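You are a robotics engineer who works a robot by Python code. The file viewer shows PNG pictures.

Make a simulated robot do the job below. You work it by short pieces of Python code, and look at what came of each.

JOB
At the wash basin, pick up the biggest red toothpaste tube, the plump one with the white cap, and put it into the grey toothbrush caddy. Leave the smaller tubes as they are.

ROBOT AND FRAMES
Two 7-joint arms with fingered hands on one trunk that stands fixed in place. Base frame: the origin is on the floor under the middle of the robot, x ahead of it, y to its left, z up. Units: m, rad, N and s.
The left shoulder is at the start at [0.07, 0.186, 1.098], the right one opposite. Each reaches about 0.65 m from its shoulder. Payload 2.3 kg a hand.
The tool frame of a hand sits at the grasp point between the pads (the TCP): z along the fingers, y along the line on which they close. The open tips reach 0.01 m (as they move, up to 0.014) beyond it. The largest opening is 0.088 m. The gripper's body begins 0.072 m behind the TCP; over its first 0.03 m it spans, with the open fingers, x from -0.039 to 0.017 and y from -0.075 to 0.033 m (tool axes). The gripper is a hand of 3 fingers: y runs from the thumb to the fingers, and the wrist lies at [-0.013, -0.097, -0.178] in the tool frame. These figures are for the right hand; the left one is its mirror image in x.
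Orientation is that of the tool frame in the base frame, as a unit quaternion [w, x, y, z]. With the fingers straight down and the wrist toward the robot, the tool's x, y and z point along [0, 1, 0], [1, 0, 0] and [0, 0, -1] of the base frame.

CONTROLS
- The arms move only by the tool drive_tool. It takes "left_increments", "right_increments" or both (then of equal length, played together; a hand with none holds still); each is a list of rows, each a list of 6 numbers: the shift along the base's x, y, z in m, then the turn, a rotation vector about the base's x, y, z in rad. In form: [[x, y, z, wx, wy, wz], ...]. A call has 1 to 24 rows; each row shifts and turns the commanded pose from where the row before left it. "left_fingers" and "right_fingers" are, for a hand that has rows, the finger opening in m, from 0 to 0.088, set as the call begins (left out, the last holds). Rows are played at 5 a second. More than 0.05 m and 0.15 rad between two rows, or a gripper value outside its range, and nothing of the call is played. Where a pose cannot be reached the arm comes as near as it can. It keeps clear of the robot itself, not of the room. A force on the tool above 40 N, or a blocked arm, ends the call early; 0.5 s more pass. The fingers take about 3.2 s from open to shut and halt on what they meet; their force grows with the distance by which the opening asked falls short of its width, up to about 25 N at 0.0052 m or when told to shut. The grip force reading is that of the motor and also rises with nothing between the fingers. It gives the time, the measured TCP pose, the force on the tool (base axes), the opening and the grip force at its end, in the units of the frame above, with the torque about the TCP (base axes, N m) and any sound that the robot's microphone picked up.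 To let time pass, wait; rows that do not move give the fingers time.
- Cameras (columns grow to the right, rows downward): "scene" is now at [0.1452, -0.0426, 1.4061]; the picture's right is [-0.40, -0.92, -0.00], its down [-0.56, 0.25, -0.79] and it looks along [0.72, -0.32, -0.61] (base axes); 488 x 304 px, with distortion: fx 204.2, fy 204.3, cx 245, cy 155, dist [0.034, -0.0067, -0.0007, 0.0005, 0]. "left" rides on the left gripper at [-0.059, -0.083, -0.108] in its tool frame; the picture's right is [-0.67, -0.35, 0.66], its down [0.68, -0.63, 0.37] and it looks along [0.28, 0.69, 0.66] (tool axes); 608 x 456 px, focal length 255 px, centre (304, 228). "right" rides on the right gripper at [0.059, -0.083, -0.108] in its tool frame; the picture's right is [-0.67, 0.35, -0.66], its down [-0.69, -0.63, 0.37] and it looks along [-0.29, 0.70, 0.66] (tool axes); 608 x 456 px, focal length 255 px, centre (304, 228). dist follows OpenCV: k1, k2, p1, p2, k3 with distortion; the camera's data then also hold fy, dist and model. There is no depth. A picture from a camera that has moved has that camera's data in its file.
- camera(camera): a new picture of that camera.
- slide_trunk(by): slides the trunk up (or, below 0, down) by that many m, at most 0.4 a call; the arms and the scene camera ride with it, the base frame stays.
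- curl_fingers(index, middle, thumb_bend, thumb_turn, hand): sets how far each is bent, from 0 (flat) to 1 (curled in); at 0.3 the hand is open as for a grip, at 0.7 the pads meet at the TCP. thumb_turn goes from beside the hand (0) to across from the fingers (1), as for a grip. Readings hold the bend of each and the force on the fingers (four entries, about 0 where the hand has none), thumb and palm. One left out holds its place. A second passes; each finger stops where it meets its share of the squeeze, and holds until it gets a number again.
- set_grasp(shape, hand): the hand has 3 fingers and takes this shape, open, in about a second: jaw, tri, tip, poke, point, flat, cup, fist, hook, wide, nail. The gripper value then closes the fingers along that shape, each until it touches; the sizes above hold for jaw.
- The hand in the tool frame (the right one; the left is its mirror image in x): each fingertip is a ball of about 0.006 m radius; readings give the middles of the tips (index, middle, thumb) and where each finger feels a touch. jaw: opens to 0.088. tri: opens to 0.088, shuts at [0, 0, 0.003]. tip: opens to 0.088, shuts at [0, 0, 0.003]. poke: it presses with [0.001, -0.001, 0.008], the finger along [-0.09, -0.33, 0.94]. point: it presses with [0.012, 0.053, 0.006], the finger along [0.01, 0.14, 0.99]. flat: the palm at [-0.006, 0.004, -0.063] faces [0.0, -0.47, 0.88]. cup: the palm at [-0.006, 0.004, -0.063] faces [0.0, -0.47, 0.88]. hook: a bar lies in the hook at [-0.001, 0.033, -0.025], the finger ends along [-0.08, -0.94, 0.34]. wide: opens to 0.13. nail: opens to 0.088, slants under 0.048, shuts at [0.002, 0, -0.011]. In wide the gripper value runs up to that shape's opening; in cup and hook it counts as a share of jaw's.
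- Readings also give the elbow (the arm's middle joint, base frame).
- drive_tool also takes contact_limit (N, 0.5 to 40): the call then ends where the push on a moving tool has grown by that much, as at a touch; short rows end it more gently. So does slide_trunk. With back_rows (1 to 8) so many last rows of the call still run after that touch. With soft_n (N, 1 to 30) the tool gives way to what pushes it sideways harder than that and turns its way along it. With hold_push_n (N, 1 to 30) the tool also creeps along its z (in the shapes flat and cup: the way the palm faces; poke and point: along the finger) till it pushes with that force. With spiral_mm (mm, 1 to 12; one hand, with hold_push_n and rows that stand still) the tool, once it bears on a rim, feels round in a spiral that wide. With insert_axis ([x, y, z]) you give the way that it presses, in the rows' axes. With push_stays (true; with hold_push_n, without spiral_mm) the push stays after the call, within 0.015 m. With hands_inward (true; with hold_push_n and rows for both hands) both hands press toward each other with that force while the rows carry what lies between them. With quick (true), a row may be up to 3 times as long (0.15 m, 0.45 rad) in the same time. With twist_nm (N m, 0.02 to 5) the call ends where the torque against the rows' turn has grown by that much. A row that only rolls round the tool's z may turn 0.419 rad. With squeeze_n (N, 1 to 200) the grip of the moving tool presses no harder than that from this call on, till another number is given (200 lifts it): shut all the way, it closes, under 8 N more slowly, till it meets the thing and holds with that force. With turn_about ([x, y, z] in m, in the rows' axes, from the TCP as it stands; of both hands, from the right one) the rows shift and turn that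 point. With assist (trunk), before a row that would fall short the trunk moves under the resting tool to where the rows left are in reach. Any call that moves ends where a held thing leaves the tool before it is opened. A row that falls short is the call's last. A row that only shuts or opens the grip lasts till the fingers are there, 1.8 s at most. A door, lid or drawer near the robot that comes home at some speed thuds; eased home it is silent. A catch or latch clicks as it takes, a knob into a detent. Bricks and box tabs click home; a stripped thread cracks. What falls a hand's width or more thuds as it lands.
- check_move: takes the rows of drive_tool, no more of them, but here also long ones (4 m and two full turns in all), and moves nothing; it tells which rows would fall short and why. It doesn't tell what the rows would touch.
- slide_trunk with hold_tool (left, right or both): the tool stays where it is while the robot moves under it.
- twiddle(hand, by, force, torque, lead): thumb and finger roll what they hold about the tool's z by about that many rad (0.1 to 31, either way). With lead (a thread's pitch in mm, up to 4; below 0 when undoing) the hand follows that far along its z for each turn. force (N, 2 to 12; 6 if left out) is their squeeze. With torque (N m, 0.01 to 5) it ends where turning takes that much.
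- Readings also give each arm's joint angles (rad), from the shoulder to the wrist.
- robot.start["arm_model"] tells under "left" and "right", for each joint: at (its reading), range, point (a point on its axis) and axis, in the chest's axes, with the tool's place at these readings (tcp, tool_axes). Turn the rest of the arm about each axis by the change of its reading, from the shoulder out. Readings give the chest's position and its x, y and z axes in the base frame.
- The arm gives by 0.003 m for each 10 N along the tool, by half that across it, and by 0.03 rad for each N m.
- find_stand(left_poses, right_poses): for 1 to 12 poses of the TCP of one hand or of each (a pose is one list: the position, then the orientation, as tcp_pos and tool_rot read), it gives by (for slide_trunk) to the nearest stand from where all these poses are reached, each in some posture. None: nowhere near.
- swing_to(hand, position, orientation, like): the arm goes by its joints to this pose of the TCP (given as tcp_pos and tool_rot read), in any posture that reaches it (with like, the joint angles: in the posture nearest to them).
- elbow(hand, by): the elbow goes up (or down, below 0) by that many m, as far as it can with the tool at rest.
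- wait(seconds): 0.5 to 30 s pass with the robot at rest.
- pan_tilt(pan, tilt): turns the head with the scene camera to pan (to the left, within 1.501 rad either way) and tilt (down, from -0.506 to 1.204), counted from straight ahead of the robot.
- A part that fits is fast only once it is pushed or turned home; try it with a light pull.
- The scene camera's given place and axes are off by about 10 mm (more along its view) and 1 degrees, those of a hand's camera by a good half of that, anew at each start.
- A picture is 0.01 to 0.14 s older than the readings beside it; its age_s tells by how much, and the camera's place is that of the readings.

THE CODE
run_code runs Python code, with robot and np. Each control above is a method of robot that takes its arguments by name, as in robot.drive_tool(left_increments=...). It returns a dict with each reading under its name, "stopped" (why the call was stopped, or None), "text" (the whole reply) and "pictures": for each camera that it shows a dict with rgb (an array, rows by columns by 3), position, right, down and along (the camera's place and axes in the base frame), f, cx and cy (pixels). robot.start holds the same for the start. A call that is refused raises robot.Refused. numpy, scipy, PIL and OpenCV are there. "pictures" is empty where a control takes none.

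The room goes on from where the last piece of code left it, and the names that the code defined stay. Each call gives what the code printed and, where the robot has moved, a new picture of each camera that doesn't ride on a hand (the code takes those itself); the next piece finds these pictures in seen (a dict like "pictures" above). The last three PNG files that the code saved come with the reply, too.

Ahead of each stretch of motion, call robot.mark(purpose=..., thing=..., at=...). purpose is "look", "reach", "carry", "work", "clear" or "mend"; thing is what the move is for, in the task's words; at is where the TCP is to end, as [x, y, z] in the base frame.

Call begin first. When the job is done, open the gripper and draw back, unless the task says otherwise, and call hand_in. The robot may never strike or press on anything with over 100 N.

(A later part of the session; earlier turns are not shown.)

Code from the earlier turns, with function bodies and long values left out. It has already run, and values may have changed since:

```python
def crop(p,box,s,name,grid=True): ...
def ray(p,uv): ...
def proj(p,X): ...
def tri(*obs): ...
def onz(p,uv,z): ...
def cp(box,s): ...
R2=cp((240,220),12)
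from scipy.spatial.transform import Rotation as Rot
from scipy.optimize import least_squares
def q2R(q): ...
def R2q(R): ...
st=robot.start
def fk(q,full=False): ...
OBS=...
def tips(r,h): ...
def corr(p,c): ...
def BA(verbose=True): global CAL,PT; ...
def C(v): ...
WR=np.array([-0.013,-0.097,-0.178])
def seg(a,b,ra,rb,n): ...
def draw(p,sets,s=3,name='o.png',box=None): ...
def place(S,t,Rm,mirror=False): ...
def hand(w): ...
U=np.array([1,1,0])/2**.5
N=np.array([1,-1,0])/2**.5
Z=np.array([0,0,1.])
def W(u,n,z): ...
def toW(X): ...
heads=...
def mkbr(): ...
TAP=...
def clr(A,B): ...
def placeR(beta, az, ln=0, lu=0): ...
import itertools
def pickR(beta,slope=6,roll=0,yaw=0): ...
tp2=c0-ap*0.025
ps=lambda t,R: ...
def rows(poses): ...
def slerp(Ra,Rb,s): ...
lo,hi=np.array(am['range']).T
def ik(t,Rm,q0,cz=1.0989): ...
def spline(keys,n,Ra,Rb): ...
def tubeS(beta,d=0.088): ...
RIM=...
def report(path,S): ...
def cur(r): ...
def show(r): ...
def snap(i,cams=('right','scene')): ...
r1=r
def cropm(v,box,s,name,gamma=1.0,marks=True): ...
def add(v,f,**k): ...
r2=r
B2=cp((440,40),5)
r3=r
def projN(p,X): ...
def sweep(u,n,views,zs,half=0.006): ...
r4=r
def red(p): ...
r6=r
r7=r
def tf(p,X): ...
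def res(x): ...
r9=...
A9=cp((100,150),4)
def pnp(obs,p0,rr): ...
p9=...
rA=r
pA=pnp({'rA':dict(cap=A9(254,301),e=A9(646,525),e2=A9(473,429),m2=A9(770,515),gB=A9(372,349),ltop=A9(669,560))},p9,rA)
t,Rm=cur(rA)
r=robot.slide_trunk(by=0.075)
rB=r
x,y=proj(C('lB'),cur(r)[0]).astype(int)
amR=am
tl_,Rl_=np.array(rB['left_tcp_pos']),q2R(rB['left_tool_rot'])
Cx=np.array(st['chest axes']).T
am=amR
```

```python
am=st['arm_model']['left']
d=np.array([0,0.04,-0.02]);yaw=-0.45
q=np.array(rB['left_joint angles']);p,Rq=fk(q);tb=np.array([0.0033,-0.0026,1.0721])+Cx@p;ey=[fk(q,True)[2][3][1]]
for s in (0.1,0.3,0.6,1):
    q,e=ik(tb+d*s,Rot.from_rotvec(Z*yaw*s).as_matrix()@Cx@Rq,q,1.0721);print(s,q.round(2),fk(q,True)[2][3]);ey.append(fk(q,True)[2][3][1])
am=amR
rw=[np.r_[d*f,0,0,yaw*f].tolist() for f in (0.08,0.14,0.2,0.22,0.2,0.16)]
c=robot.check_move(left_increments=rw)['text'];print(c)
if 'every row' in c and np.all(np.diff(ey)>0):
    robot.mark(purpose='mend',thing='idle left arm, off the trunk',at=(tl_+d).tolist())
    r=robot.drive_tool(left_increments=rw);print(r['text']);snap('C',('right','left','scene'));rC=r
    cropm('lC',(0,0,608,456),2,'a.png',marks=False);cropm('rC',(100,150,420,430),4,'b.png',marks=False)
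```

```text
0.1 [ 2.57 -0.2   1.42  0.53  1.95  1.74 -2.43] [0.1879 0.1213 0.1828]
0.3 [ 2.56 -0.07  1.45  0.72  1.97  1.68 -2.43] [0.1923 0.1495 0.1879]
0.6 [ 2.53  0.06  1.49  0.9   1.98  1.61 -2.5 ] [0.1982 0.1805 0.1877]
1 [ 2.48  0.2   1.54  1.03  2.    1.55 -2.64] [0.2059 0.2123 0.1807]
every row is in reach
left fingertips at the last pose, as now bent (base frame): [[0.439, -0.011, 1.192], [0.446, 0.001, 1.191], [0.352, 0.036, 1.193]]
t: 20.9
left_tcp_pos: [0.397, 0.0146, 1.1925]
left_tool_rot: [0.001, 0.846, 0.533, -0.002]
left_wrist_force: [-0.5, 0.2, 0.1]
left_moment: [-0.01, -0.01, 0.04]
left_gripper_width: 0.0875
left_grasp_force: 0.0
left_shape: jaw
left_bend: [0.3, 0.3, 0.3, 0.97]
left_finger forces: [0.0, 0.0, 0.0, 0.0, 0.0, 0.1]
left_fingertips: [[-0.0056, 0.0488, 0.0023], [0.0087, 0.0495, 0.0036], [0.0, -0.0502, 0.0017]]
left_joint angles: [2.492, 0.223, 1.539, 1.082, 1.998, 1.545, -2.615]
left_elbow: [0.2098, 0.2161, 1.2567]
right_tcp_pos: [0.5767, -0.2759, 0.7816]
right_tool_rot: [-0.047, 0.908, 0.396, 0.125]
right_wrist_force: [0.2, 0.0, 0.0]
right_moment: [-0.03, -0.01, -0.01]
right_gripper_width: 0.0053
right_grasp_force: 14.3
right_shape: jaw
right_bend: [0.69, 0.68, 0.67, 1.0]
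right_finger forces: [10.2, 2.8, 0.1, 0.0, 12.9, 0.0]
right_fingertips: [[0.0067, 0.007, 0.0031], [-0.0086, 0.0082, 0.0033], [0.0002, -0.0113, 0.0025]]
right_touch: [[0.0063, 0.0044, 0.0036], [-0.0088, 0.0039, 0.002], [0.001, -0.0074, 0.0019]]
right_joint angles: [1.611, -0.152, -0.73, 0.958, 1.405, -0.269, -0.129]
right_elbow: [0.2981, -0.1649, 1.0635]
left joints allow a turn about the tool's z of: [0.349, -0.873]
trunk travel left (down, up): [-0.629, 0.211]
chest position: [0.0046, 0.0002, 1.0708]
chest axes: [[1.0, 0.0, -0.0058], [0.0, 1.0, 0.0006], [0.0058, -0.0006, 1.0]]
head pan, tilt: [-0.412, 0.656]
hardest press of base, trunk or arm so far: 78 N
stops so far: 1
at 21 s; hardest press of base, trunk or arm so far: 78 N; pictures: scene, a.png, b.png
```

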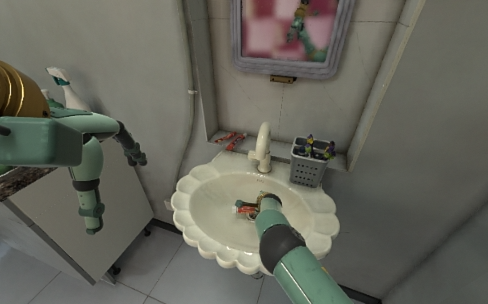

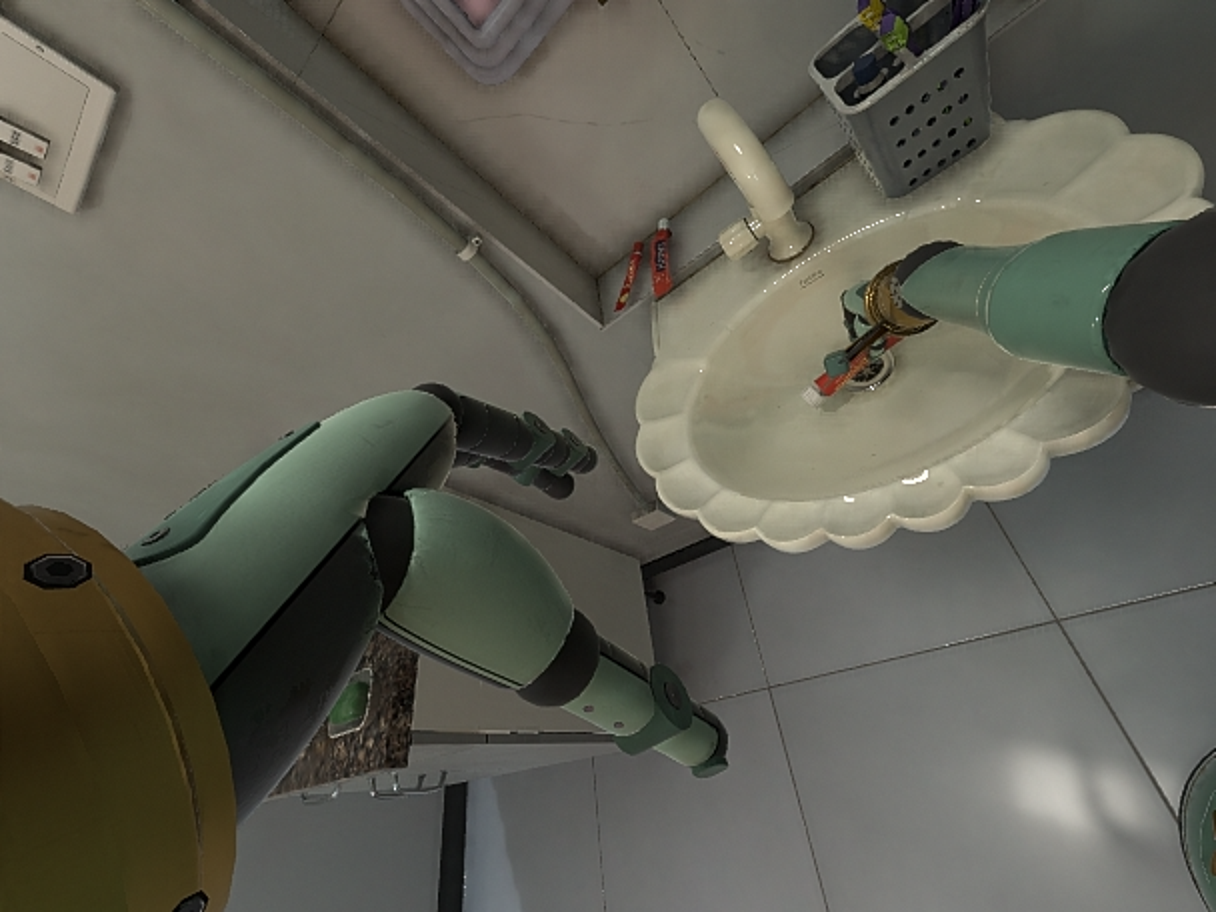

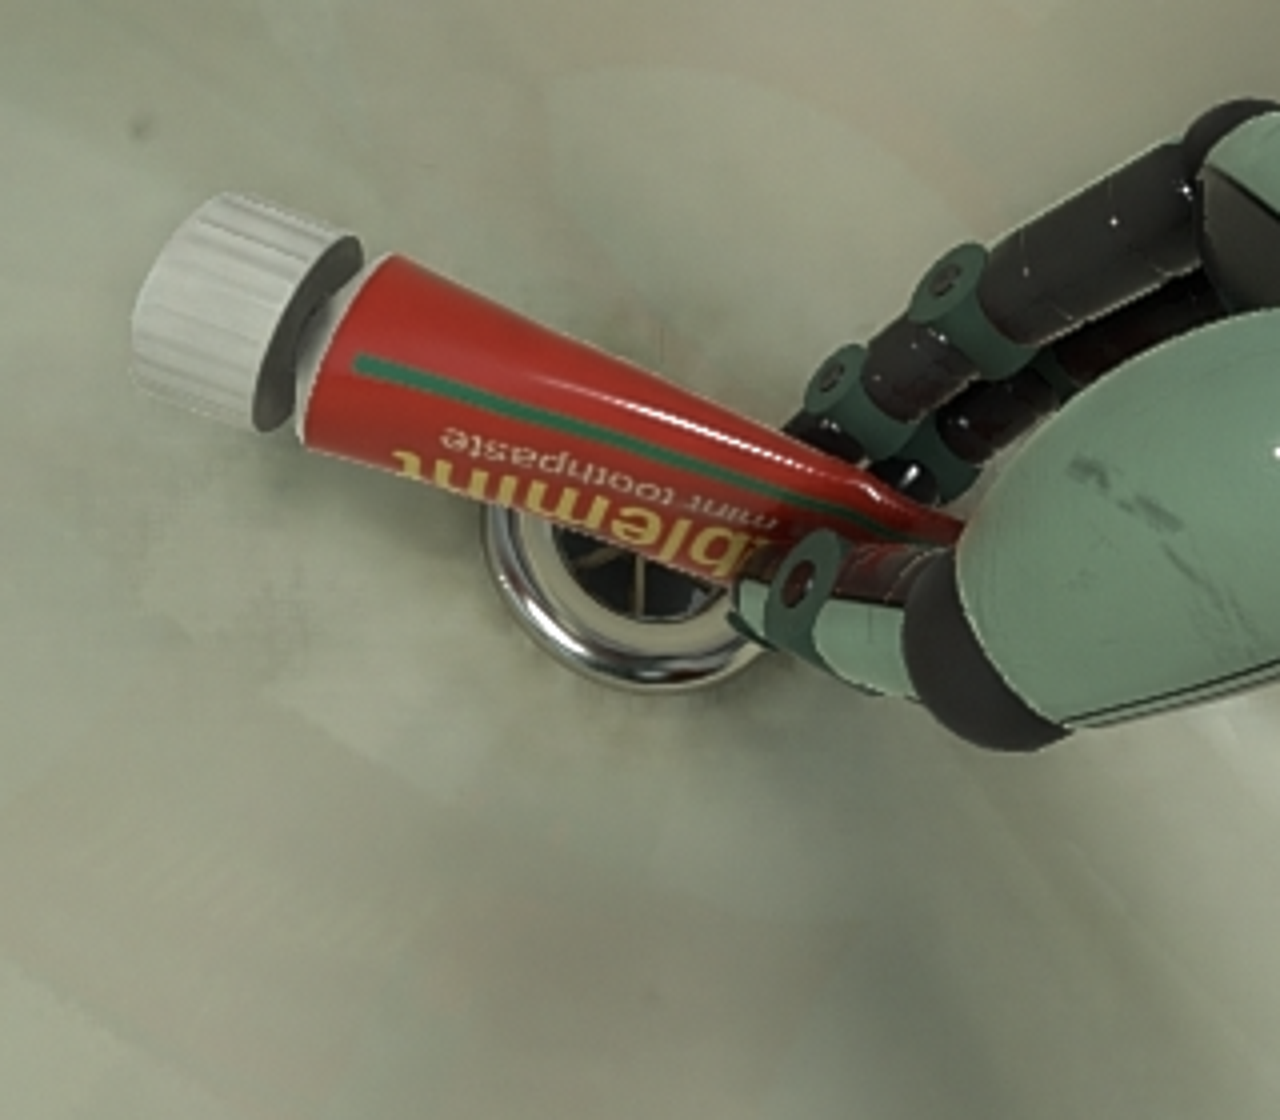

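```python
cropm('lC',(395,0,505,105),10,'a.png',0.8);cropm('lC',(385,125,485,215),10,'b.png');cropm('sC',(225,125,345,230),10,'c.png')
```

```text
h11 516 605; h21 546 718; h31 579 818; h41 612 911; h22 624 668; h42 681 867; h15 846 359; h45 907 711; gb 477 84; 
crimpF 796 589; crimpB 718 477; capC 204 761; speck 39 785; logo 204 143; G 555 628; g 623 586; hub 484 608; idot 359 697; e 424 648; t 305 706; 
crimpF 409 1033; crimpB 436 948; capC 99 857; speck 18 793; logo 356 558; h11 736 400; h21 724 458; h31 713 513; h41 704 567; h22 766 470; h42 743 578; h15 912 437; h45 864 604; yb 860 101; gb 829 193; G 303 949; g 350 959; hub 297 913; idot 190 895; e 238 899; t 164 874;
at 21 s; hardest press of base, trunk or arm so far: 78 N; pictures: a.png, b.png, c.png
```

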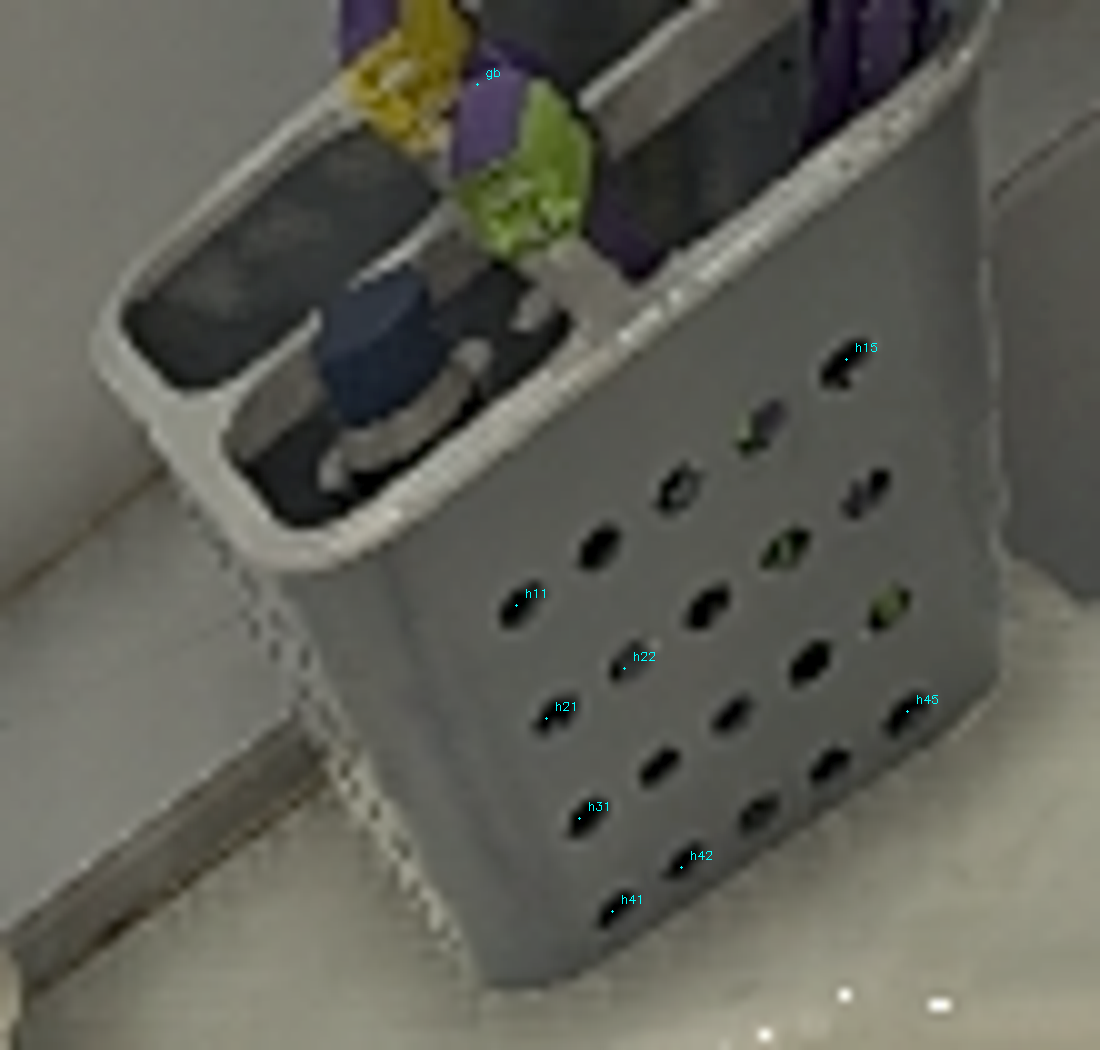

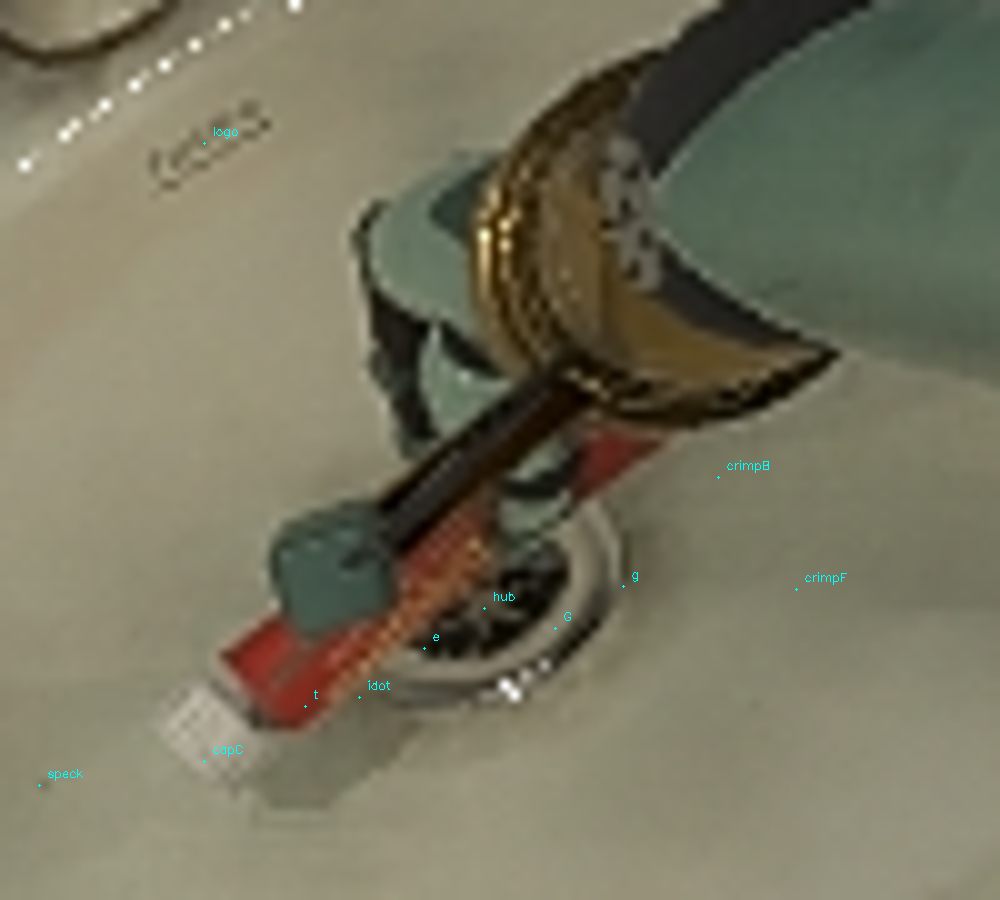

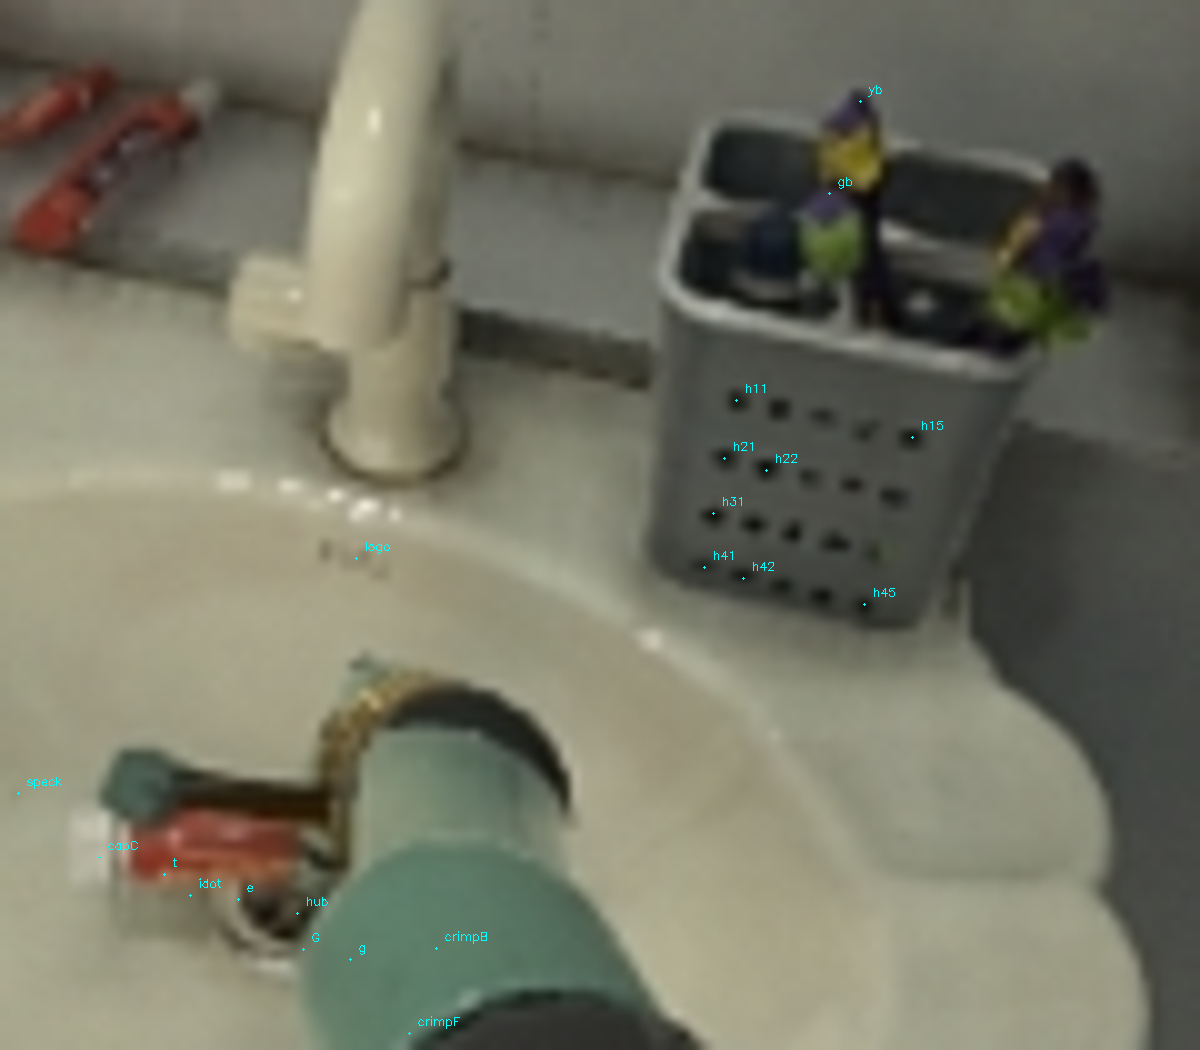

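```python
LA=cp((395,0),10);LB=cp((385,125),10);SC=cp((225,125),10)
add('lC',LA,h11=(520,604),h21=(554,715),h31=(587,816),h41=(617,909),h22=(630,662),h42=(686,862),h15=(842,364),h45=(905,716),gb=(505,72))
add('lC',LB,logo=(210,145),speck=(46,783))
add('sC',SC,h11=(738,400),h15=(913,438),h31=(713,515),yb=(858,108),gb=(827,202))
BA(False)
for n in ['h11','h15','h41','h45','yb','gb']: print(n,toW(PT[n]),{v:(proj(C(v),PT[n])-uv).round(1).tolist() for v,uv in OBS[n].items()})
t,Rm=cur(rC)
X,e=tri((C('rC'),A9(248,313)),(C('lC'),LB(211,731)),(C('sC'),SC(98,848)));print('cap',toW(X),e,Rm.T@(X-t))
pC=pnp({'rC':dict(cap=A9(248,313),e=A9(634,531),e2=A9(457,439),m2=A9(759,520),gB=A9(354,363))},pA,rC)
# rim height from the grazing view r2 and the steep view r0
for z in (0.985,0.99,0.995):
    print(z,'r2',toW([onz(C('r2'),B2(*uv),z) for uv in [(565,220),(700,420),(830,505),(488,85),(700,205)]]).round(3).tolist())
    print(z,'r0',toW([onz(C('r0'),R2(*uv),z) for uv in [(625,200),(455,320),(760,192),(688,320),(868,310),(800,442)]]).round(4).tolist())
    print(z,'lC',toW([onz(C('lC'),LA(*uv),z) for uv in [(222,430),(440,455),(150,360),(290,342),(230,205),(410,160)]]).round(4).tolist())
```

```text
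h11 [0.1059 0.6794 0.9563] {'r0': [-0.5, 0.0], 'l0': [0.4, -0.1], 's0': [0.1, 0.0], 'r1': [-0.1, -0.8], 'r2': [-0.1, 0.0], 'lC': [0.0, -0.1], 'sC': [-0.1, 0.1]}
h15 [0.0533 0.6799 0.9554] {'r0': [-0.0, 0.1], 's0': [0.1, 0.2], 'r1': [0.0, -0.6], 'lC': [0.3, -0.0], 'sC': [-0.1, 0.1]}
h41 [0.1058 0.6884 0.8753] {'r0': [-0.0, 0.1], 'l0': [0.3, 0.2], 's0': [-0.1, -0.0], 'r1': [0.1, -0.3], 'lC': [-0.1, 0.0]}
h45 [0.0536 0.6876 0.8754] {'r0': [-0.1, 0.2], 's0': [0.2, 0.1], 'r1': [-0.1, -0.5], 'lC': [0.1, -0.0]}
yb [0.0894 0.7038 1.0538] {'r0': [-0.0, 0.1], 's0': [-0.2, 0.2], 'sC': [0.1, -0.4]}
gb [0.0908 0.6634 1.0474] {'r0': [-0.8, 0.4], 's0': [0.4, 0.1], 'lC': [-0.7, 0.0], 'sC': [0.8, -0.6]}
cap [0.2903 0.586  0.7723] [[-0.2, 1.4], [0.0, 0.6], [0.2, -0.5]] [ 0.0729 -0.0143  0.0294]
cost 1.1253802776841768 [-106.2067    0.1333   10.0058]
   cap [0.2904 0.5862 0.7738] [ 0.0734 -0.0141  0.0281]
   ax23 [0.2228 0.6021 0.7828] [ 0.0101 -0.0004  0.0016]
   ax215 [0.2082 0.6055 0.7846] [-0.0037  0.0025 -0.0041]
   ax20 [0.1935 0.6089 0.7865] [-0.0174  0.0055 -0.0097]
   front215 [0.2063 0.6082 0.7672] [-0.0101  0.0049  0.0122]
   back215 [0.2101 0.6032 0.8026] [ 0.0031  0.0005 -0.0209]
   cF [0.162  0.6137 0.7651] [-0.0536  0.0088  0.0025]
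   cB [0.1675 0.6083 0.8072] [-0.037   0.0042 -0.0366]
0.985 r2 [[0.091, 0.817, 0.985], [0.099, 0.726, 0.985], [0.082, 0.724, 0.985], [0.072, 0.954, 0.985], [0.002, 0.985, 0.985]]
0.985 r0 [[0.1322, 0.7335, 0.985], [0.109, 0.6876, 0.985], [0.1345, 0.769, 0.985], [0.1083, 0.7423, 0.985], [0.1098, 0.7908, 0.985], [0.0836, 0.7635, 0.985]]
0.985 lC [[0.1281, 0.7373, 0.985], [0.1079, 0.6879, 0.985], [0.1294, 0.7727, 0.985], [0.1121, 0.7456, 0.985], [0.1042, 0.7972, 0.985], [0.0815, 0.767, 0.985]]
0.99 r2 [[0.114, 0.761, 0.99], [0.12, 0.688, 0.99], [0.106, 0.686, 0.99], [0.099, 0.871, 0.99], [0.042, 0.896, 0.99]]
0.99 r0 [[0.1302, 0.7289, 0.99], [0.1073, 0.6835, 0.99], [0.1325, 0.764, 0.99], [0.1067, 0.7376, 0.99], [0.1082, 0.7855, 0.99], [0.0823, 0.7586, 0.99]]
0.99 lC [[0.1292, 0.7292, 0.99], [0.1094, 0.6806, 0.99], [0.1305, 0.7642, 0.99], [0.1134, 0.7375, 0.99], [0.1057, 0.7882, 0.99], [0.0834, 0.7585, 0.99]]
0.995 r2 [[0.137, 0.704, 0.995], [0.141, 0.649, 0.995], [0.131, 0.648, 0.995], [0.125, 0.787, 0.995], [0.083, 0.806, 0.995]]
0.995 r0 [[0.1283, 0.7243, 0.995], [0.1057, 0.6795, 0.995], [0.1305, 0.7589, 0.995], [0.1051, 0.7328, 0.995], [0.1065, 0.7801, 0.995], [0.081, 0.7536, 0.995]]
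0.995 lC [[0.1304, 0.7212, 0.995], [0.1108, 0.6734, 0.995], [0.1316, 0.7555, 0.995], [0.1148, 0.7292, 0.995], [0.1073, 0.7792, 0.995], [0.0852, 0.75, 0.995]]
at 21 s; hardest press of base, trunk or arm so far: 78 N; pictures: none, as the robot has not moved
```

```python
heads[0]=PT['yb']+Z*0.002;heads[1]=PT['gb'];BR=mkbr()
BR=np.r_[BR,[np.r_[heads[0]+W(0,-0.008,-0.008),0.009],np.r_[heads[1]+W(0,-0.008,-0.008),0.009],np.r_[W(0.104,0.715,0.992),0.013]]]
CAD=[]
for z in (0.987,0.96,0.93,0.9):
    k=(0.987-z)*0.09;cs=[W(0.024+k,0.679+k,z),W(0.135-k,0.679+k,z),W(0.135-k,0.789-k,z),W(0.024+k,0.789-k,z)]
    for i in range(4):CAD+=seg(cs[i],cs[(i+1)%4],0.004,0.004,24)
CAD+=seg(W(0.0795,0.679,.988),W(0.0795,0.787,.988),0.003,0.003,24)+seg(W(0.024,0.7335,.988),W(0.135,0.7335,.988),0.003,0.003,24)
CAD=np.array(CAD)
capT=np.array([0.073,-0.0142,0.029]);oT=np.array([0.0,0.001,-0.003]);aT=(capT-oT)/np.linalg.norm(capT-oT)
wT=np.array([0.0166,-0.0046,-0.0391]);wT-=aT*(wT@aT);wT/=np.linalg.norm(wT)
def mktube():
    S=[]
    for s,a,b in [(0,.0135,.0135),(.016,.0135,.0135),(.03,.0145,.012),(.045,.0155,.0105),(.06,.0165,.009),(.075,.0175,.007),(.09,.019,.005),(.105,.02,.004),(.125,.021,.004)]:
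        for k in (-1,0,1): S.append(np.r_[capT-aT*s+wT*k*(a-b),b])
    return np.array(S)
TUBE=mktube()
def placeR2(az,ln,lu):
    a=W(-np.tan(np.radians(lu)),np.tan(np.radians(ln)),-1);a/=np.linalg.norm(a)
    f=N*np.cos(np.radians(az))+U*np.sin(np.radians(az))
    def fr(a,f): f=f-a*(f@a);f/=np.linalg.norm(f);return np.array([a,f,np.cross(a,f)]).T
    return fr(a,f)@fr(aT,np.array([0,0,1.])).T,a
SH=np.array([0.0712,-0.1845]);H0=hand(0.022);out=[]
for az,ln,lu in itertools.product(range(-50,-14,5),(0,4,8,12),(0,5,10,15,20)):
    Rm,a=placeR2(az,ln,lu);c0=W(0.111,0.757,0.988);best=None;cm=1
    for s in np.arange(0.11,0.018,-0.004):
        t=c0-a*s-Rm@oT;H=place(H0,t,Rm);c,i=clr(H,BR);rr=np.linalg.norm((t+Rm@WR)[:2]-SH);cm=min(c,cm)
        if c<0.006 or rr>0.438 or clr(H,TAP)[0]<0.012:break
        best=(round(s,3),az,ln,lu,round(cm,3),round(rr,3),round(clr(H,TAP)[0],3),round(clr(place(TUBE,t,Rm),CAD)[0],4))
    if best and best[0]<0.06: out.append(best)
out.sort()
for o in out[:70]:print(*o)
```

```text
0.03 -35 0 0 0.008 0.436 0.034 0.0026
0.03 -35 4 0 0.006 0.431 0.035 0.0027
0.03 -35 4 5 0.007 0.434 0.031 0.0065
0.03 -30 0 5 0.007 0.432 0.034 0.0067
0.03 -30 4 10 0.008 0.429 0.034 0.006
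0.034 -40 8 0 0.007 0.437 0.03 0.0044
0.034 -35 8 5 0.008 0.43 0.032 0.0059
0.034 -35 8 10 0.009 0.433 0.029 0.0062
0.034 -30 4 5 0.008 0.426 0.035 0.0061
0.034 -30 8 5 0.008 0.421 0.036 0.0059
0.034 -30 8 10 0.009 0.424 0.033 0.0062
0.034 -25 4 15 0.007 0.426 0.03 0.0058
0.034 -25 8 10 0.006 0.417 0.037 0.0061
0.034 -25 8 15 0.007 0.42 0.031 0.006
0.034 -25 12 15 0.006 0.415 0.032 0.0045
0.038 -40 12 5 0.009 0.436 0.023 0.0059
0.038 -35 12 5 0.008 0.426 0.032 0.0057
0.038 -35 12 10 0.009 0.428 0.029 0.0057
0.038 -30 12 10 0.009 0.419 0.032 0.0055
0.038 -25 0 10 0.008 0.429 0.033 0.0056
0.038 -25 4 10 0.007 0.423 0.035 0.0055
0.038 -25 12 10 0.008 0.412 0.036 0.0053
0.038 -20 0 15 0.007 0.429 0.033 0.0054
0.042 -20 0 10 0.007 0.425 0.036 0.0062
0.042 -20 4 15 0.007 0.422 0.032 0.0056
0.042 -20 12 15 0.006 0.41 0.033 0.0048
0.046 -20 8 15 0.008 0.415 0.031 0.0059
0.046 -15 0 15 0.008 0.427 0.034 0.0067
0.046 -15 4 20 0.008 0.423 0.028 0.0064
0.05 -20 4 10 0.006 0.418 0.034 0.0063
0.05 -15 4 15 0.008 0.419 0.034 0.0062
0.05 -15 8 20 0.008 0.416 0.027 0.0063
0.054 -15 8 15 0.006 0.412 0.033 0.0059
0.054 -15 12 20 0.009 0.409 0.027 0.0057
at 21 s; hardest press of base, trunk or arm so far: 78 N; pictures: none, as the robot has not moved
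```

```python
Rp,ap=placeR2(-30,6,9);c0=W(0.111,0.757,0.988)
tpos=lambda s:c0-ap*s-Rp@oT
tp1,tp2=tpos(0.112),tpos(0.03);print(toW(tp1),toW(tp2))
t,Rm=cur(rC);SS=np.r_[hand(0.008),TUBE]
variants={
'b':[[*toW(t),0],[0.18,0.60,0.835,0.08],[0.11,0.595,0.93,0.45],[0.10,0.60,1.05,0.8],[0.135,0.645,1.125,0.97],[0.138,0.70,1.12,1],[*toW(tp1),1]],
'c':[[*toW(t),0],[0.17,0.60,0.845,0.1],[0.10,0.60,0.94,0.45],[0.08,0.605,1.06,0.78],[0.12,0.645,1.16,0.95],[0.137,0.71,1.135,1],[*toW(tp1),1]],
'd':[[*toW(t),0],[0.17,0.60,0.845,0.1],[0.11,0.605,0.94,0.45],[0.115,0.61,1.05,0.8],[0.14,0.65,1.125,0.97],[0.138,0.71,1.12,1],[*toW(tp1),1]]}
def mkcar(v,yw,n=22):
    car=spline(v,n,Rm,Rp)
    return [(p,Rot.from_rotvec(Z*yw*np.sin(np.pi*min(1,i/(n-2)))**2).as_matrix()@R) for i,(p,R) in enumerate(car)]
for k,v in variants.items():
  for yw in (0,0.3,0.5):
    car=mkcar(v,yw)
    q=np.array(rC['right_joint angles']);Q=[]
    for p,R in car+[(tp2,Rp)]: q,e=ik(p,R,q,1.071);Q.append(q)
    Q=np.array(Q);rw=np.array(rows(car))
    print(k,yw,'q2min',Q[:,1].min().round(2),'maxdq',abs(np.diff(Q,axis=0)).max(0).round(2),'|q6|min',abs(Q[:,5]).min().round(2),Q[-1].round(2),[round(min(clr(place(SS,p,R),O)[0] for p,R in car[:-1]),3).item() for O in (BR,TAP,CAD,RIM)],np.linalg.norm(rw[:,:3],axis=1).max().round(3),np.linalg.norm(rw[:,3:],axis=1).max().round(3))
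```

```text
[0.1261 0.7474 1.0972] [0.1133 0.7559 1.0167]
b 0 q2min -0.4 maxdq [0.17 0.22 0.41 0.21 1.63 0.55 1.3 ] |q6|min 0.03 [ 1.9   0.21 -0.28  0.73  1.08  0.41 -2.12] [0.016, 0.035, 0.029, 0.056] 0.03 0.123
b 0.3 q2min -0.4 maxdq [0.15 0.16 0.29 0.22 1.26 0.34 1.02] |q6|min 0.01 [ 1.89  0.19 -0.33  0.73  1.11  0.39 -2.09] [0.016, 0.035, 0.029, 0.054] 0.03 0.145
b 0.5 q2min -0.4 maxdq [0.33 0.15 0.51 0.22 0.27 0.19 0.33] |q6|min 0.0 [ 1.64 -0.04 -1.31  0.73  2.67  0.02 -2.67] [0.016, 0.035, 0.029, 0.053] 0.03 0.166
c 0 q2min -0.4 maxdq [0.19 0.23 0.38 0.21 1.49 0.48 1.15] |q6|min 0.06 [ 1.9   0.21 -0.29  0.73  1.09  0.41 -2.11] [0.016, 0.043, 0.037, 0.053] 0.033 0.126
c 0.3 q2min -0.4 maxdq [0.33 0.12 0.52 0.22 0.28 0.19 0.33] |q6|min 0.02 [ 1.64 -0.04 -1.31  0.73  2.65  0.02 -2.66] [0.016, 0.043, 0.037, 0.051] 0.033 0.148
c 0.5 q2min -0.4 maxdq [0.33 0.12 0.52 0.23 0.28 0.19 0.33] |q6|min 0.01 [ 1.64 -0.04 -1.31  0.73  2.65  0.02 -2.66] [0.016, 0.043, 0.037, 0.05] 0.033 0.169
d 0 q2min -0.4 maxdq [0.17 0.17 0.32 0.21 1.58 0.38 1.26] |q6|min 0.01 [ 1.88  0.17 -0.39  0.73  1.14  0.37 -2.07] [0.016, 0.037, 0.031, 0.053] 0.03 0.12
d 0.3 q2min -0.4 maxdq [0.15 0.22 0.39 0.22 1.42 0.49 1.08] |q6|min 0.09 [ 1.9   0.21 -0.28  0.73  1.08  0.41 -2.12] [0.012, 0.037, 0.031, 0.052] 0.03 0.14
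d 0.5 q2min -0.4 maxdq [0.15 0.18 0.32 0.22 1.29 0.38 1.01] |q6|min 0.07 [ 1.89  0.19 -0.33  0.73  1.11  0.39 -2.09] [0.011, 0.037, 0.031, 0.05] 0.03 0.159
at 21 s; hardest press of base, trunk or arm so far: 78 N; pictures: none, as the robot has not moved
```

```python
Cx=np.array(rC['chest axes']).T;cz=np.array([0.005,-0.0005,1.0712]);qn=np.array(rC['right_joint angles'])
p,Rq=fk(qn);off=t-(cz+Cx@p);Roff=Rm@(Cx@Rq).T;print(off,Rot.from_matrix(Roff).as_rotvec())
def FK(q):
    p,Rq,J=fk(q,True);return cz+Cx@p+off,Cx@Rq,J@Cx.T+cz
def IK3(tt,RR,q0,q3):
    def f(q):
        p,Rq,_=FK(q);return np.r_[(p-tt)*100,Rot.from_matrix(Rq@RR.T).as_rotvec()*20,(q[2]-q3)*3,(q-q0)*0.01]
    s=least_squares(f,np.clip(q0,lo+1e-3,hi-1e-3),bounds=(lo,hi));return s.x,np.linalg.norm(s.fun[:6])
car=mkcar(variants['d'],0)
for q3 in (-0.5,0,0.5,1.0):
    print('q3',q3);q=qn.copy()
    for i,(p,R) in enumerate(car+[(tp2,Rp)]):
        q,e=IK3(p,R,q,qn[2]+(q3-qn[2])*min(1,i/6))
        if i%3==0 or i>21: print('  ',i,toW(p).round(3),q.round(2),round(e,2))
```

```text
[ 0.0037 -0.0022 -0.0018] [0.0035 0.0036 0.0011]
q3 -0.5
   0 [0.213 0.603 0.782] [ 1.61 -0.15 -0.73  0.95  1.39 -0.28 -0.11] 0.0
   3 [0.17  0.6   0.844] [ 1.93 -0.18 -0.62  1.35  1.6  -0.2  -0.68] 0.0
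   6 [0.13  0.602 0.895] [ 2.17 -0.16 -0.51  1.57  2.86 -0.04 -2.35] 0.01
   9 [0.11  0.605 0.945] [ 2.22 -0.36 -0.66  1.68  2.86 -0.06 -2.52] 0.11
   12 [0.112 0.607 1.004] [ 2.39 -0.34 -0.5   1.72  1.21  0.25 -1.26] 0.0
   15 [0.118 0.613 1.066] [ 2.48 -0.38 -0.5   1.7   1.2   0.3  -1.55] 0.0
   18 [0.14  0.649 1.125] [ 2.44 -0.27 -0.5   1.41  1.43  0.31 -2.11] 0.0
   21 [0.135 0.726 1.114] [ 2.17  0.01 -0.5   0.9   1.66  0.29 -2.54] 0.0
   22 [0.126 0.747 1.097] [ 2.07  0.09 -0.5   0.74  1.73  0.28 -2.62] 0.0
   23 [0.113 0.756 1.017] [ 1.91  0.12 -0.5   0.82  1.09  0.34 -1.89] 0.0
q3 0
   0 [0.213 0.603 0.782] [ 1.61 -0.15 -0.73  0.95  1.39 -0.28 -0.11] 0.0
   3 [0.17  0.6   0.844] [ 2.02 -0.02 -0.37  1.35  0.21 -0.02  0.48] 0.0
   6 [0.13  0.602 0.895] [ 2.29  0.29 -0.    1.57 -1.88 -0.49  1.9 ] 0.0
   9 [0.11  0.605 0.945] [ 2.42  0.25 -0.    1.68 -1.97 -0.66  1.7 ] 0.0
   12 [0.112 0.607 1.004] [ 2.51  0.15 -0.    1.72 -1.99 -0.76  1.45] 0.0
   15 [0.118 0.613 1.066] [ 2.6   0.09 -0.    1.7  -2.03 -0.79  1.19] 0.0
   18 [0.14  0.649 1.125] [ 2.54  0.1  -0.    1.41 -1.98 -0.71  0.8 ] 0.0
   21 [0.135 0.726 1.114] [ 2.23  0.23  0.    0.9  -1.91 -0.54  0.53] 0.0
   22 [0.126 0.747 1.097] [ 2.11  0.28  0.    0.74 -1.87 -0.48  0.48] 0.0
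   23 [0.113 0.756 1.017] [ 1.96  0.32  0.    0.82 -2.29 -0.53  0.95] 0.0
q3 0.5
   0 [0.213 0.603 0.782] [ 1.61 -0.15 -0.73  0.95  1.39 -0.28 -0.11] 0.0
   3 [0.17  0.6   0.844] [ 2.06  0.16 -0.12  1.35 -1.6  -0.2   2.05] 0.0
   6 [0.13  0.602 0.895] [ 2.17  0.68  0.5   1.57 -2.08 -0.89  1.63] 0.0
   9 [0.11  0.605 0.945] [ 2.3   0.68  0.5   1.68 -2.18 -1.08  1.4 ] 0.0
   12 [0.112 0.607 1.004] [ 2.39  0.6   0.5   1.72 -2.23 -1.2   1.14] 0.0
   15 [0.118 0.613 1.066] [ 2.48  0.55  0.5   1.7  -2.27 -1.22  0.86] 0.0
   18 [0.14  0.649 1.125] [ 2.44  0.46  0.5   1.41 -2.25 -1.06  0.54] 0.0
   21 [0.135 0.726 1.114] [ 2.17  0.44  0.5   0.9  -2.23 -0.75  0.34] 0.0
   22 [0.126 0.747 1.097] [ 2.07  0.45  0.5   0.74 -2.21 -0.65  0.31] 0.0
   23 [0.113 0.756 1.017] [ 1.91  0.51  0.5   0.82 -2.53 -0.67  0.67] 0.0
q3 1.0
   0 [0.213 0.603 0.782] [ 1.61 -0.15 -0.73  0.95  1.39 -0.28 -0.11] 0.0
   3 [0.17  0.6   0.844] [ 2.06  0.35  0.13  1.35 -1.77 -0.4   1.98] 0.0
   6 [0.13  0.602 0.895] [ 1.9   0.89  1.    1.57 -2.26 -1.14  1.43] 0.0
   9 [0.11  0.605 0.945] [ 2.01  0.9   1.    1.68 -2.37 -1.33  1.18] 0.0
   12 [0.112 0.607 1.004] [ 2.1   0.84  1.    1.72 -2.44 -1.45  0.9 ] 0.0
   15 [0.118 0.613 1.066] [ 2.19  0.79  1.    1.7  -2.5  -1.47  0.6 ] 0.0
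   18 [0.14  0.649 1.125] [ 2.21  0.68  1.    1.41 -2.51 -1.27  0.29] 0.0
   21 [0.135 0.726 1.114] [ 2.02  0.59  1.    0.9  -2.51 -0.9   0.14] 0.0
   22 [0.126 0.747 1.097] [ 1.94  0.57  1.    0.74 -2.5  -0.77  0.13] 0.0
   23 [0.113 0.756 1.017] [ 1.77  0.64  1.    0.82 -2.76 -0.76  0.42] 0.0
at 21 s; hardest press of base, trunk or arm so far: 78 N; pictures: none, as the robot has not moved
```

```python
SW={}
for i,q3 in ((9,0.1),(12,0.15),(15,0.2)):
    qe,e=IK3(*car[i],np.array([2.42,0.25,0,1.68,1.17,0.66,-1.5]),q3);SW[i]=qe
    print(i,qe.round(2),e)
    pp=[FK(qn+(qe-qn)*s)[:2] for s in np.linspace(0,1,9)]
    report(pp,SS)
    q=qe.copy();Q=[]
    for p,R in car[i:]+[(tp2,Rp)]: q,e=ik(p,R,q,1.071);Q.append(q)
    print(np.array(Q)[::2].round(2))
```

```text
9 [ 2.41  0.35  0.1   1.68  1.13  0.76 -1.51] 1.0719761006714485e-06
[0.213 0.603 0.782] wr [0.15  0.505 0.948] 0.397 [0.141, 0.084, 0.078, 0.068]
[0.184 0.627 0.804] wr [0.132 0.512 0.963] 0.394 [0.121, 0.072, 0.042, 0.046]
[0.157 0.641 0.823] wr [0.119 0.514 0.977] 0.388 [0.094, 0.071, 0.024, 0.027]
[0.136 0.646 0.84 ] wr [0.109 0.512 0.991] 0.382 [0.074, 0.076, 0.017, 0.007]
[0.12  0.645 0.856] wr [0.104 0.507 1.004] 0.374 [0.057, 0.08, 0.013, 0.007]
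[0.11  0.639 0.874] wr [0.103 0.497 1.019] 0.366 [0.047, 0.075, 0.02, 0.022]
[0.106 0.63  0.894] wr [0.104 0.485 1.037] 0.356 [0.046, 0.066, 0.028, 0.042]
[0.107 0.618 0.917] wr [0.107 0.47  1.057] 0.345 [0.04, 0.055, 0.037, 0.066]
[0.11  0.605 0.945] wr [0.11  0.452 1.079] 0.332 [0.044, 0.05, 0.047, 0.093]
[[ 2.39  0.34  0.11  1.65  1.15  0.75 -1.53]
 [ 2.46  0.25  0.07  1.67  1.15  0.8  -1.67]
 [ 2.52  0.16  0.04  1.69  1.13  0.82 -1.81]
 [ 2.57  0.1   0.01  1.67  1.12  0.8  -1.97]
 [ 2.55  0.07 -0.01  1.47  1.19  0.72 -2.25]
 [ 2.43  0.11 -0.05  1.25  1.18  0.64 -2.4 ]
 [ 2.19  0.22 -0.02  0.83  1.3   0.52 -2.66]
 [ 1.91  0.31 -0.01  0.73  0.93  0.5  -2.25]]
12 [ 2.5   0.3   0.15  1.72  1.08  0.91 -1.79] 2.009146553408648e-06
[0.213 0.603 0.782] wr [0.15  0.505 0.948] 0.397 [0.141, 0.084, 0.078, 0.068]
[0.185 0.628 0.808] wr [0.135 0.511 0.966] 0.394 [0.118, 0.069, 0.04, 0.044]
[0.16  0.643 0.833] wr [0.124 0.512 0.983] 0.389 [0.086, 0.067, 0.024, 0.023]
[0.14  0.649 0.856] wr [0.117 0.508 1.   ] 0.382 [0.064, 0.066, 0.01, 0.011]
[0.125 0.649 0.879] wr [0.115 0.5   1.017] 0.374 [0.048, 0.059, 0.011, 0.028]
[0.116 0.643 0.903] wr [0.115 0.489 1.036] 0.365 [0.042, 0.051, 0.016, 0.046]
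[0.112 0.633 0.932] wr [0.118 0.474 1.057] 0.354 [0.032, 0.042, 0.021, 0.066]
[0.111 0.622 0.965] wr [0.121 0.455 1.081] 0.34 [0.028, 0.04, 0.032, 0.085]
[0.112 0.607 1.004] wr [0.124 0.433 1.108] 0.324 [0.016, 0.048, 0.054, 0.106]
[[ 2.48  0.3   0.15  1.68  1.09  0.9  -1.8 ]
 [ 2.54  0.23  0.12  1.69  1.07  0.91 -1.95]
 [ 2.57  0.17  0.1   1.58  1.1   0.86 -2.17]
 [ 2.51  0.16  0.08  1.37  1.13  0.77 -2.39]
 [ 2.31  0.22  0.06  1.04  1.16  0.63 -2.56]
 [ 2.06  0.3   0.11  0.65  1.27  0.5  -2.77]]
15 [ 2.58  0.3   0.2   1.7   1.02  0.99 -2.09] 4.054657442430284e-06
[0.213 0.603 0.782] wr [0.15  0.505 0.948] 0.397 [0.141, 0.084, 0.078, 0.068]
[0.187 0.63  0.813] wr [0.137 0.511 0.97 ] 0.395 [0.114, 0.066, 0.039, 0.044]
[0.164 0.646 0.842] wr [0.128 0.512 0.99 ] 0.391 [0.079, 0.059, 0.022, 0.019]
[0.146 0.654 0.871] wr [0.123 0.507 1.01 ] 0.385 [0.056, 0.049, 0.012, 0.025]
[0.132 0.655 0.901] wr [0.122 0.499 1.031] 0.377 [0.048, 0.039, 0.004, 0.043]
[0.124 0.65  0.934] wr [0.124 0.486 1.054] 0.367 [0.029, 0.03, 0.005, 0.058]
[0.121 0.642 0.972] wr [0.127 0.47  1.08 ] 0.355 [0.012, 0.027, 0.015, 0.072]
[0.119 0.629 1.016] wr [0.13  0.449 1.108] 0.34 [0.007, 0.034, 0.036, 0.098]
[0.118 0.613 1.066] wr [0.131 0.424 1.139] 0.322 [0.03, 0.054, 0.054, 0.136]
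[[ 2.55  0.29  0.2   1.67  1.03  0.98 -2.1 ]
 [ 2.54  0.24  0.19  1.47  1.07  0.89 -2.36]
 [ 2.42  0.25  0.16  1.25  1.06  0.77 -2.5 ]
 [ 2.18  0.3   0.18  0.83  1.15  0.61 -2.72]
 [ 1.9   0.38  0.19  0.73  0.82  0.56 -2.35]]
at 21 s; hardest press of base, trunk or arm so far: 78 N; pictures: none, as the robot has not moved
```

```python
k0=[0.145,0.56,0.89,0.28];Rs=slerp(Rm,Rp,k0[3]);ts=W(*k0[:3])
qe,e=IK3(ts,Rs,np.array([2.42,0.25,0,1.68,1.17,0.66,-1.5]),0.15);print(qe.round(2),e)
report([FK(qn+(qe-qn)*s)[:2] for s in np.linspace(0,1,9)],SS)
tp0=W(0.138,0.715,1.12)
car=spline([k0,[0.12,0.56,0.97,0.55],[0.125,0.585,1.07,0.85],[0.14,0.65,1.13,0.98],[*toW(tp0),1]],14,Rm,Rp)
print();report(car+[(tp1,Rp)],SS)
q=qe.copy();Q=[]
for p,R in car+[(tp1,Rp),(tp2,Rp)]: q,e=ik(p,R,q,1.071);Q.append(q)
print(np.array(Q).round(2));rw=np.array(rows(car));print(np.linalg.norm(rw[:,:3],axis=1).max(),np.linalg.norm(rw[:,3:],axis=1).max())
```

```text
[ 2.31  0.3   0.15  1.74  1.15  0.69 -1.11] 6.6280057261090975e-06
[0.213 0.603 0.782] wr [0.15  0.505 0.948] 0.397 [0.141, 0.084, 0.078, 0.068]
[0.185 0.62  0.795] wr [0.133 0.509 0.957] 0.391 [0.128, 0.078, 0.052, 0.05]
[0.161 0.627 0.806] wr [0.121 0.508 0.965] 0.384 [0.116, 0.082, 0.041, 0.039]
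[0.144 0.626 0.815] wr [0.113 0.503 0.973] 0.376 [0.105, 0.089, 0.038, 0.032]
[0.133 0.619 0.824] wr [0.11  0.494 0.982] 0.366 [0.097, 0.093, 0.043, 0.032]
[0.129 0.608 0.835] wr [0.11  0.482 0.993] 0.357 [0.094, 0.093, 0.053, 0.031]
[0.13  0.593 0.849] wr [0.114 0.467 1.007] 0.346 [0.095, 0.083, 0.062, 0.04]
[0.136 0.577 0.867] wr [0.119 0.45  1.024] 0.335 [0.1, 0.071, 0.078, 0.059]
[0.145 0.56  0.89 ] wr [0.125 0.43  1.045] 0.323 [0.1, 0.063, 0.094, 0.085]

[0.145 0.56  0.89 ] wr [0.125 0.43  1.045] 0.323 [0.1, 0.063, 0.094, 0.085]
[0.135 0.56  0.91 ] wr [0.124 0.422 1.058] 0.315 [0.092, 0.062, 0.093, 0.096]
[0.127 0.56  0.93 ] wr [0.123 0.413 1.071] 0.309 [0.089, 0.065, 0.093, 0.1]
[0.122 0.56  0.951] wr [0.124 0.405 1.082] 0.303 [0.083, 0.067, 0.09, 0.101]
[0.12  0.56  0.972] wr [0.127 0.397 1.093] 0.299 [0.07, 0.067, 0.092, 0.105]
[0.12  0.562 0.994] wr [0.131 0.392 1.104] 0.298 [0.062, 0.066, 0.096, 0.113]
[0.121 0.566 1.016] wr [0.134 0.389 1.115] 0.299 [0.06, 0.065, 0.097, 0.125]
[0.123 0.573 1.038] wr [0.136 0.389 1.125] 0.3 [0.062, 0.065, 0.094, 0.139]
[0.124 0.581 1.06 ] wr [0.137 0.393 1.135] 0.303 [0.06, 0.065, 0.086, 0.148]
[0.127 0.591 1.081] wr [0.139 0.399 1.147] 0.309 [0.053, 0.065, 0.075, 0.158]
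[0.132 0.608 1.105] wr [0.142 0.414 1.162] 0.322 [0.039, 0.06, 0.062, 0.171]
[0.138 0.631 1.124] wr [0.146 0.434 1.174] 0.34 [0.024, 0.057, 0.055, 0.181]
[0.14  0.655 1.13 ] wr [0.147 0.458 1.176] 0.358 [0.019, 0.058, 0.049, 0.18]
[0.14  0.683 1.128] wr [0.146 0.485 1.172] 0.379 [0.019, 0.051, 0.045, 0.171]
[0.138 0.715 1.12 ] wr [0.144 0.517 1.163] 0.404 [0.022, 0.042, 0.037, 0.157]
[0.126 0.747 1.097] wr [0.132 0.549 1.14 ] 0.425 [0.022, 0.032, 0.019, 0.133]
[[ 2.29  0.29  0.15  1.7   1.17  0.69 -1.14]
 [ 2.36  0.25  0.12  1.75  1.18  0.72 -1.21]
 [ 2.42  0.2   0.1   1.8   1.18  0.75 -1.29]
 [ 2.48  0.16  0.08  1.83  1.19  0.78 -1.37]
 [ 2.52  0.11  0.07  1.85  1.21  0.8  -1.46]
 [ 2.56  0.06  0.06  1.85  1.22  0.81 -1.56]
 [ 2.59  0.02  0.04  1.84  1.22  0.81 -1.66]
 [ 2.61 -0.01  0.02  1.82  1.21  0.8  -1.76]
 [ 2.63 -0.03 -0.01  1.79  1.19  0.79 -1.86]
 [ 2.64 -0.04 -0.03  1.74  1.18  0.76 -1.96]
 [ 2.62 -0.04 -0.06  1.62  1.2   0.71 -2.1 ]
 [ 2.57 -0.01 -0.09  1.48  1.23  0.65 -2.24]
 [ 2.49  0.03 -0.12  1.33  1.24  0.61 -2.34]
 [ 2.39  0.08 -0.13  1.16  1.27  0.56 -2.44]
 [ 2.24  0.16 -0.11  0.91  1.34  0.5  -2.6 ]
 [ 2.06  0.25 -0.07  0.65  1.42  0.44 -2.74]
 [ 1.91  0.28 -0.08  0.73  0.97  0.48 -2.21]]
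0.032939853670471926 0.12419361893502001
at 21 s; hardest press of base, trunk or arm so far: 78 N; pictures: none, as the robot has not moved
```

```python
robot.mark(purpose='carry',thing='biggest red toothpaste tube',at=tp2.tolist())
try:
    r=robot.swing_to(hand='right',position=ts.tolist(),orientation=R2q(Rs),like=qe.tolist())
    print(r['text']);snap('D',('right',));rD=r
    cropm('rD',(0,0,608,456),2,'a.png',marks=False)
    print(robot.check_move(right_increments=rows(car+[(tp1,Rp),(tpos(0.07),Rp),(tp2,Rp)]))['text'])
except robot.Refused as ex: print(ex)
```

```text
it found no way there; nothing moved
at 21 s; hardest press of base, trunk or arm so far: 78 N; pictures: scene
```

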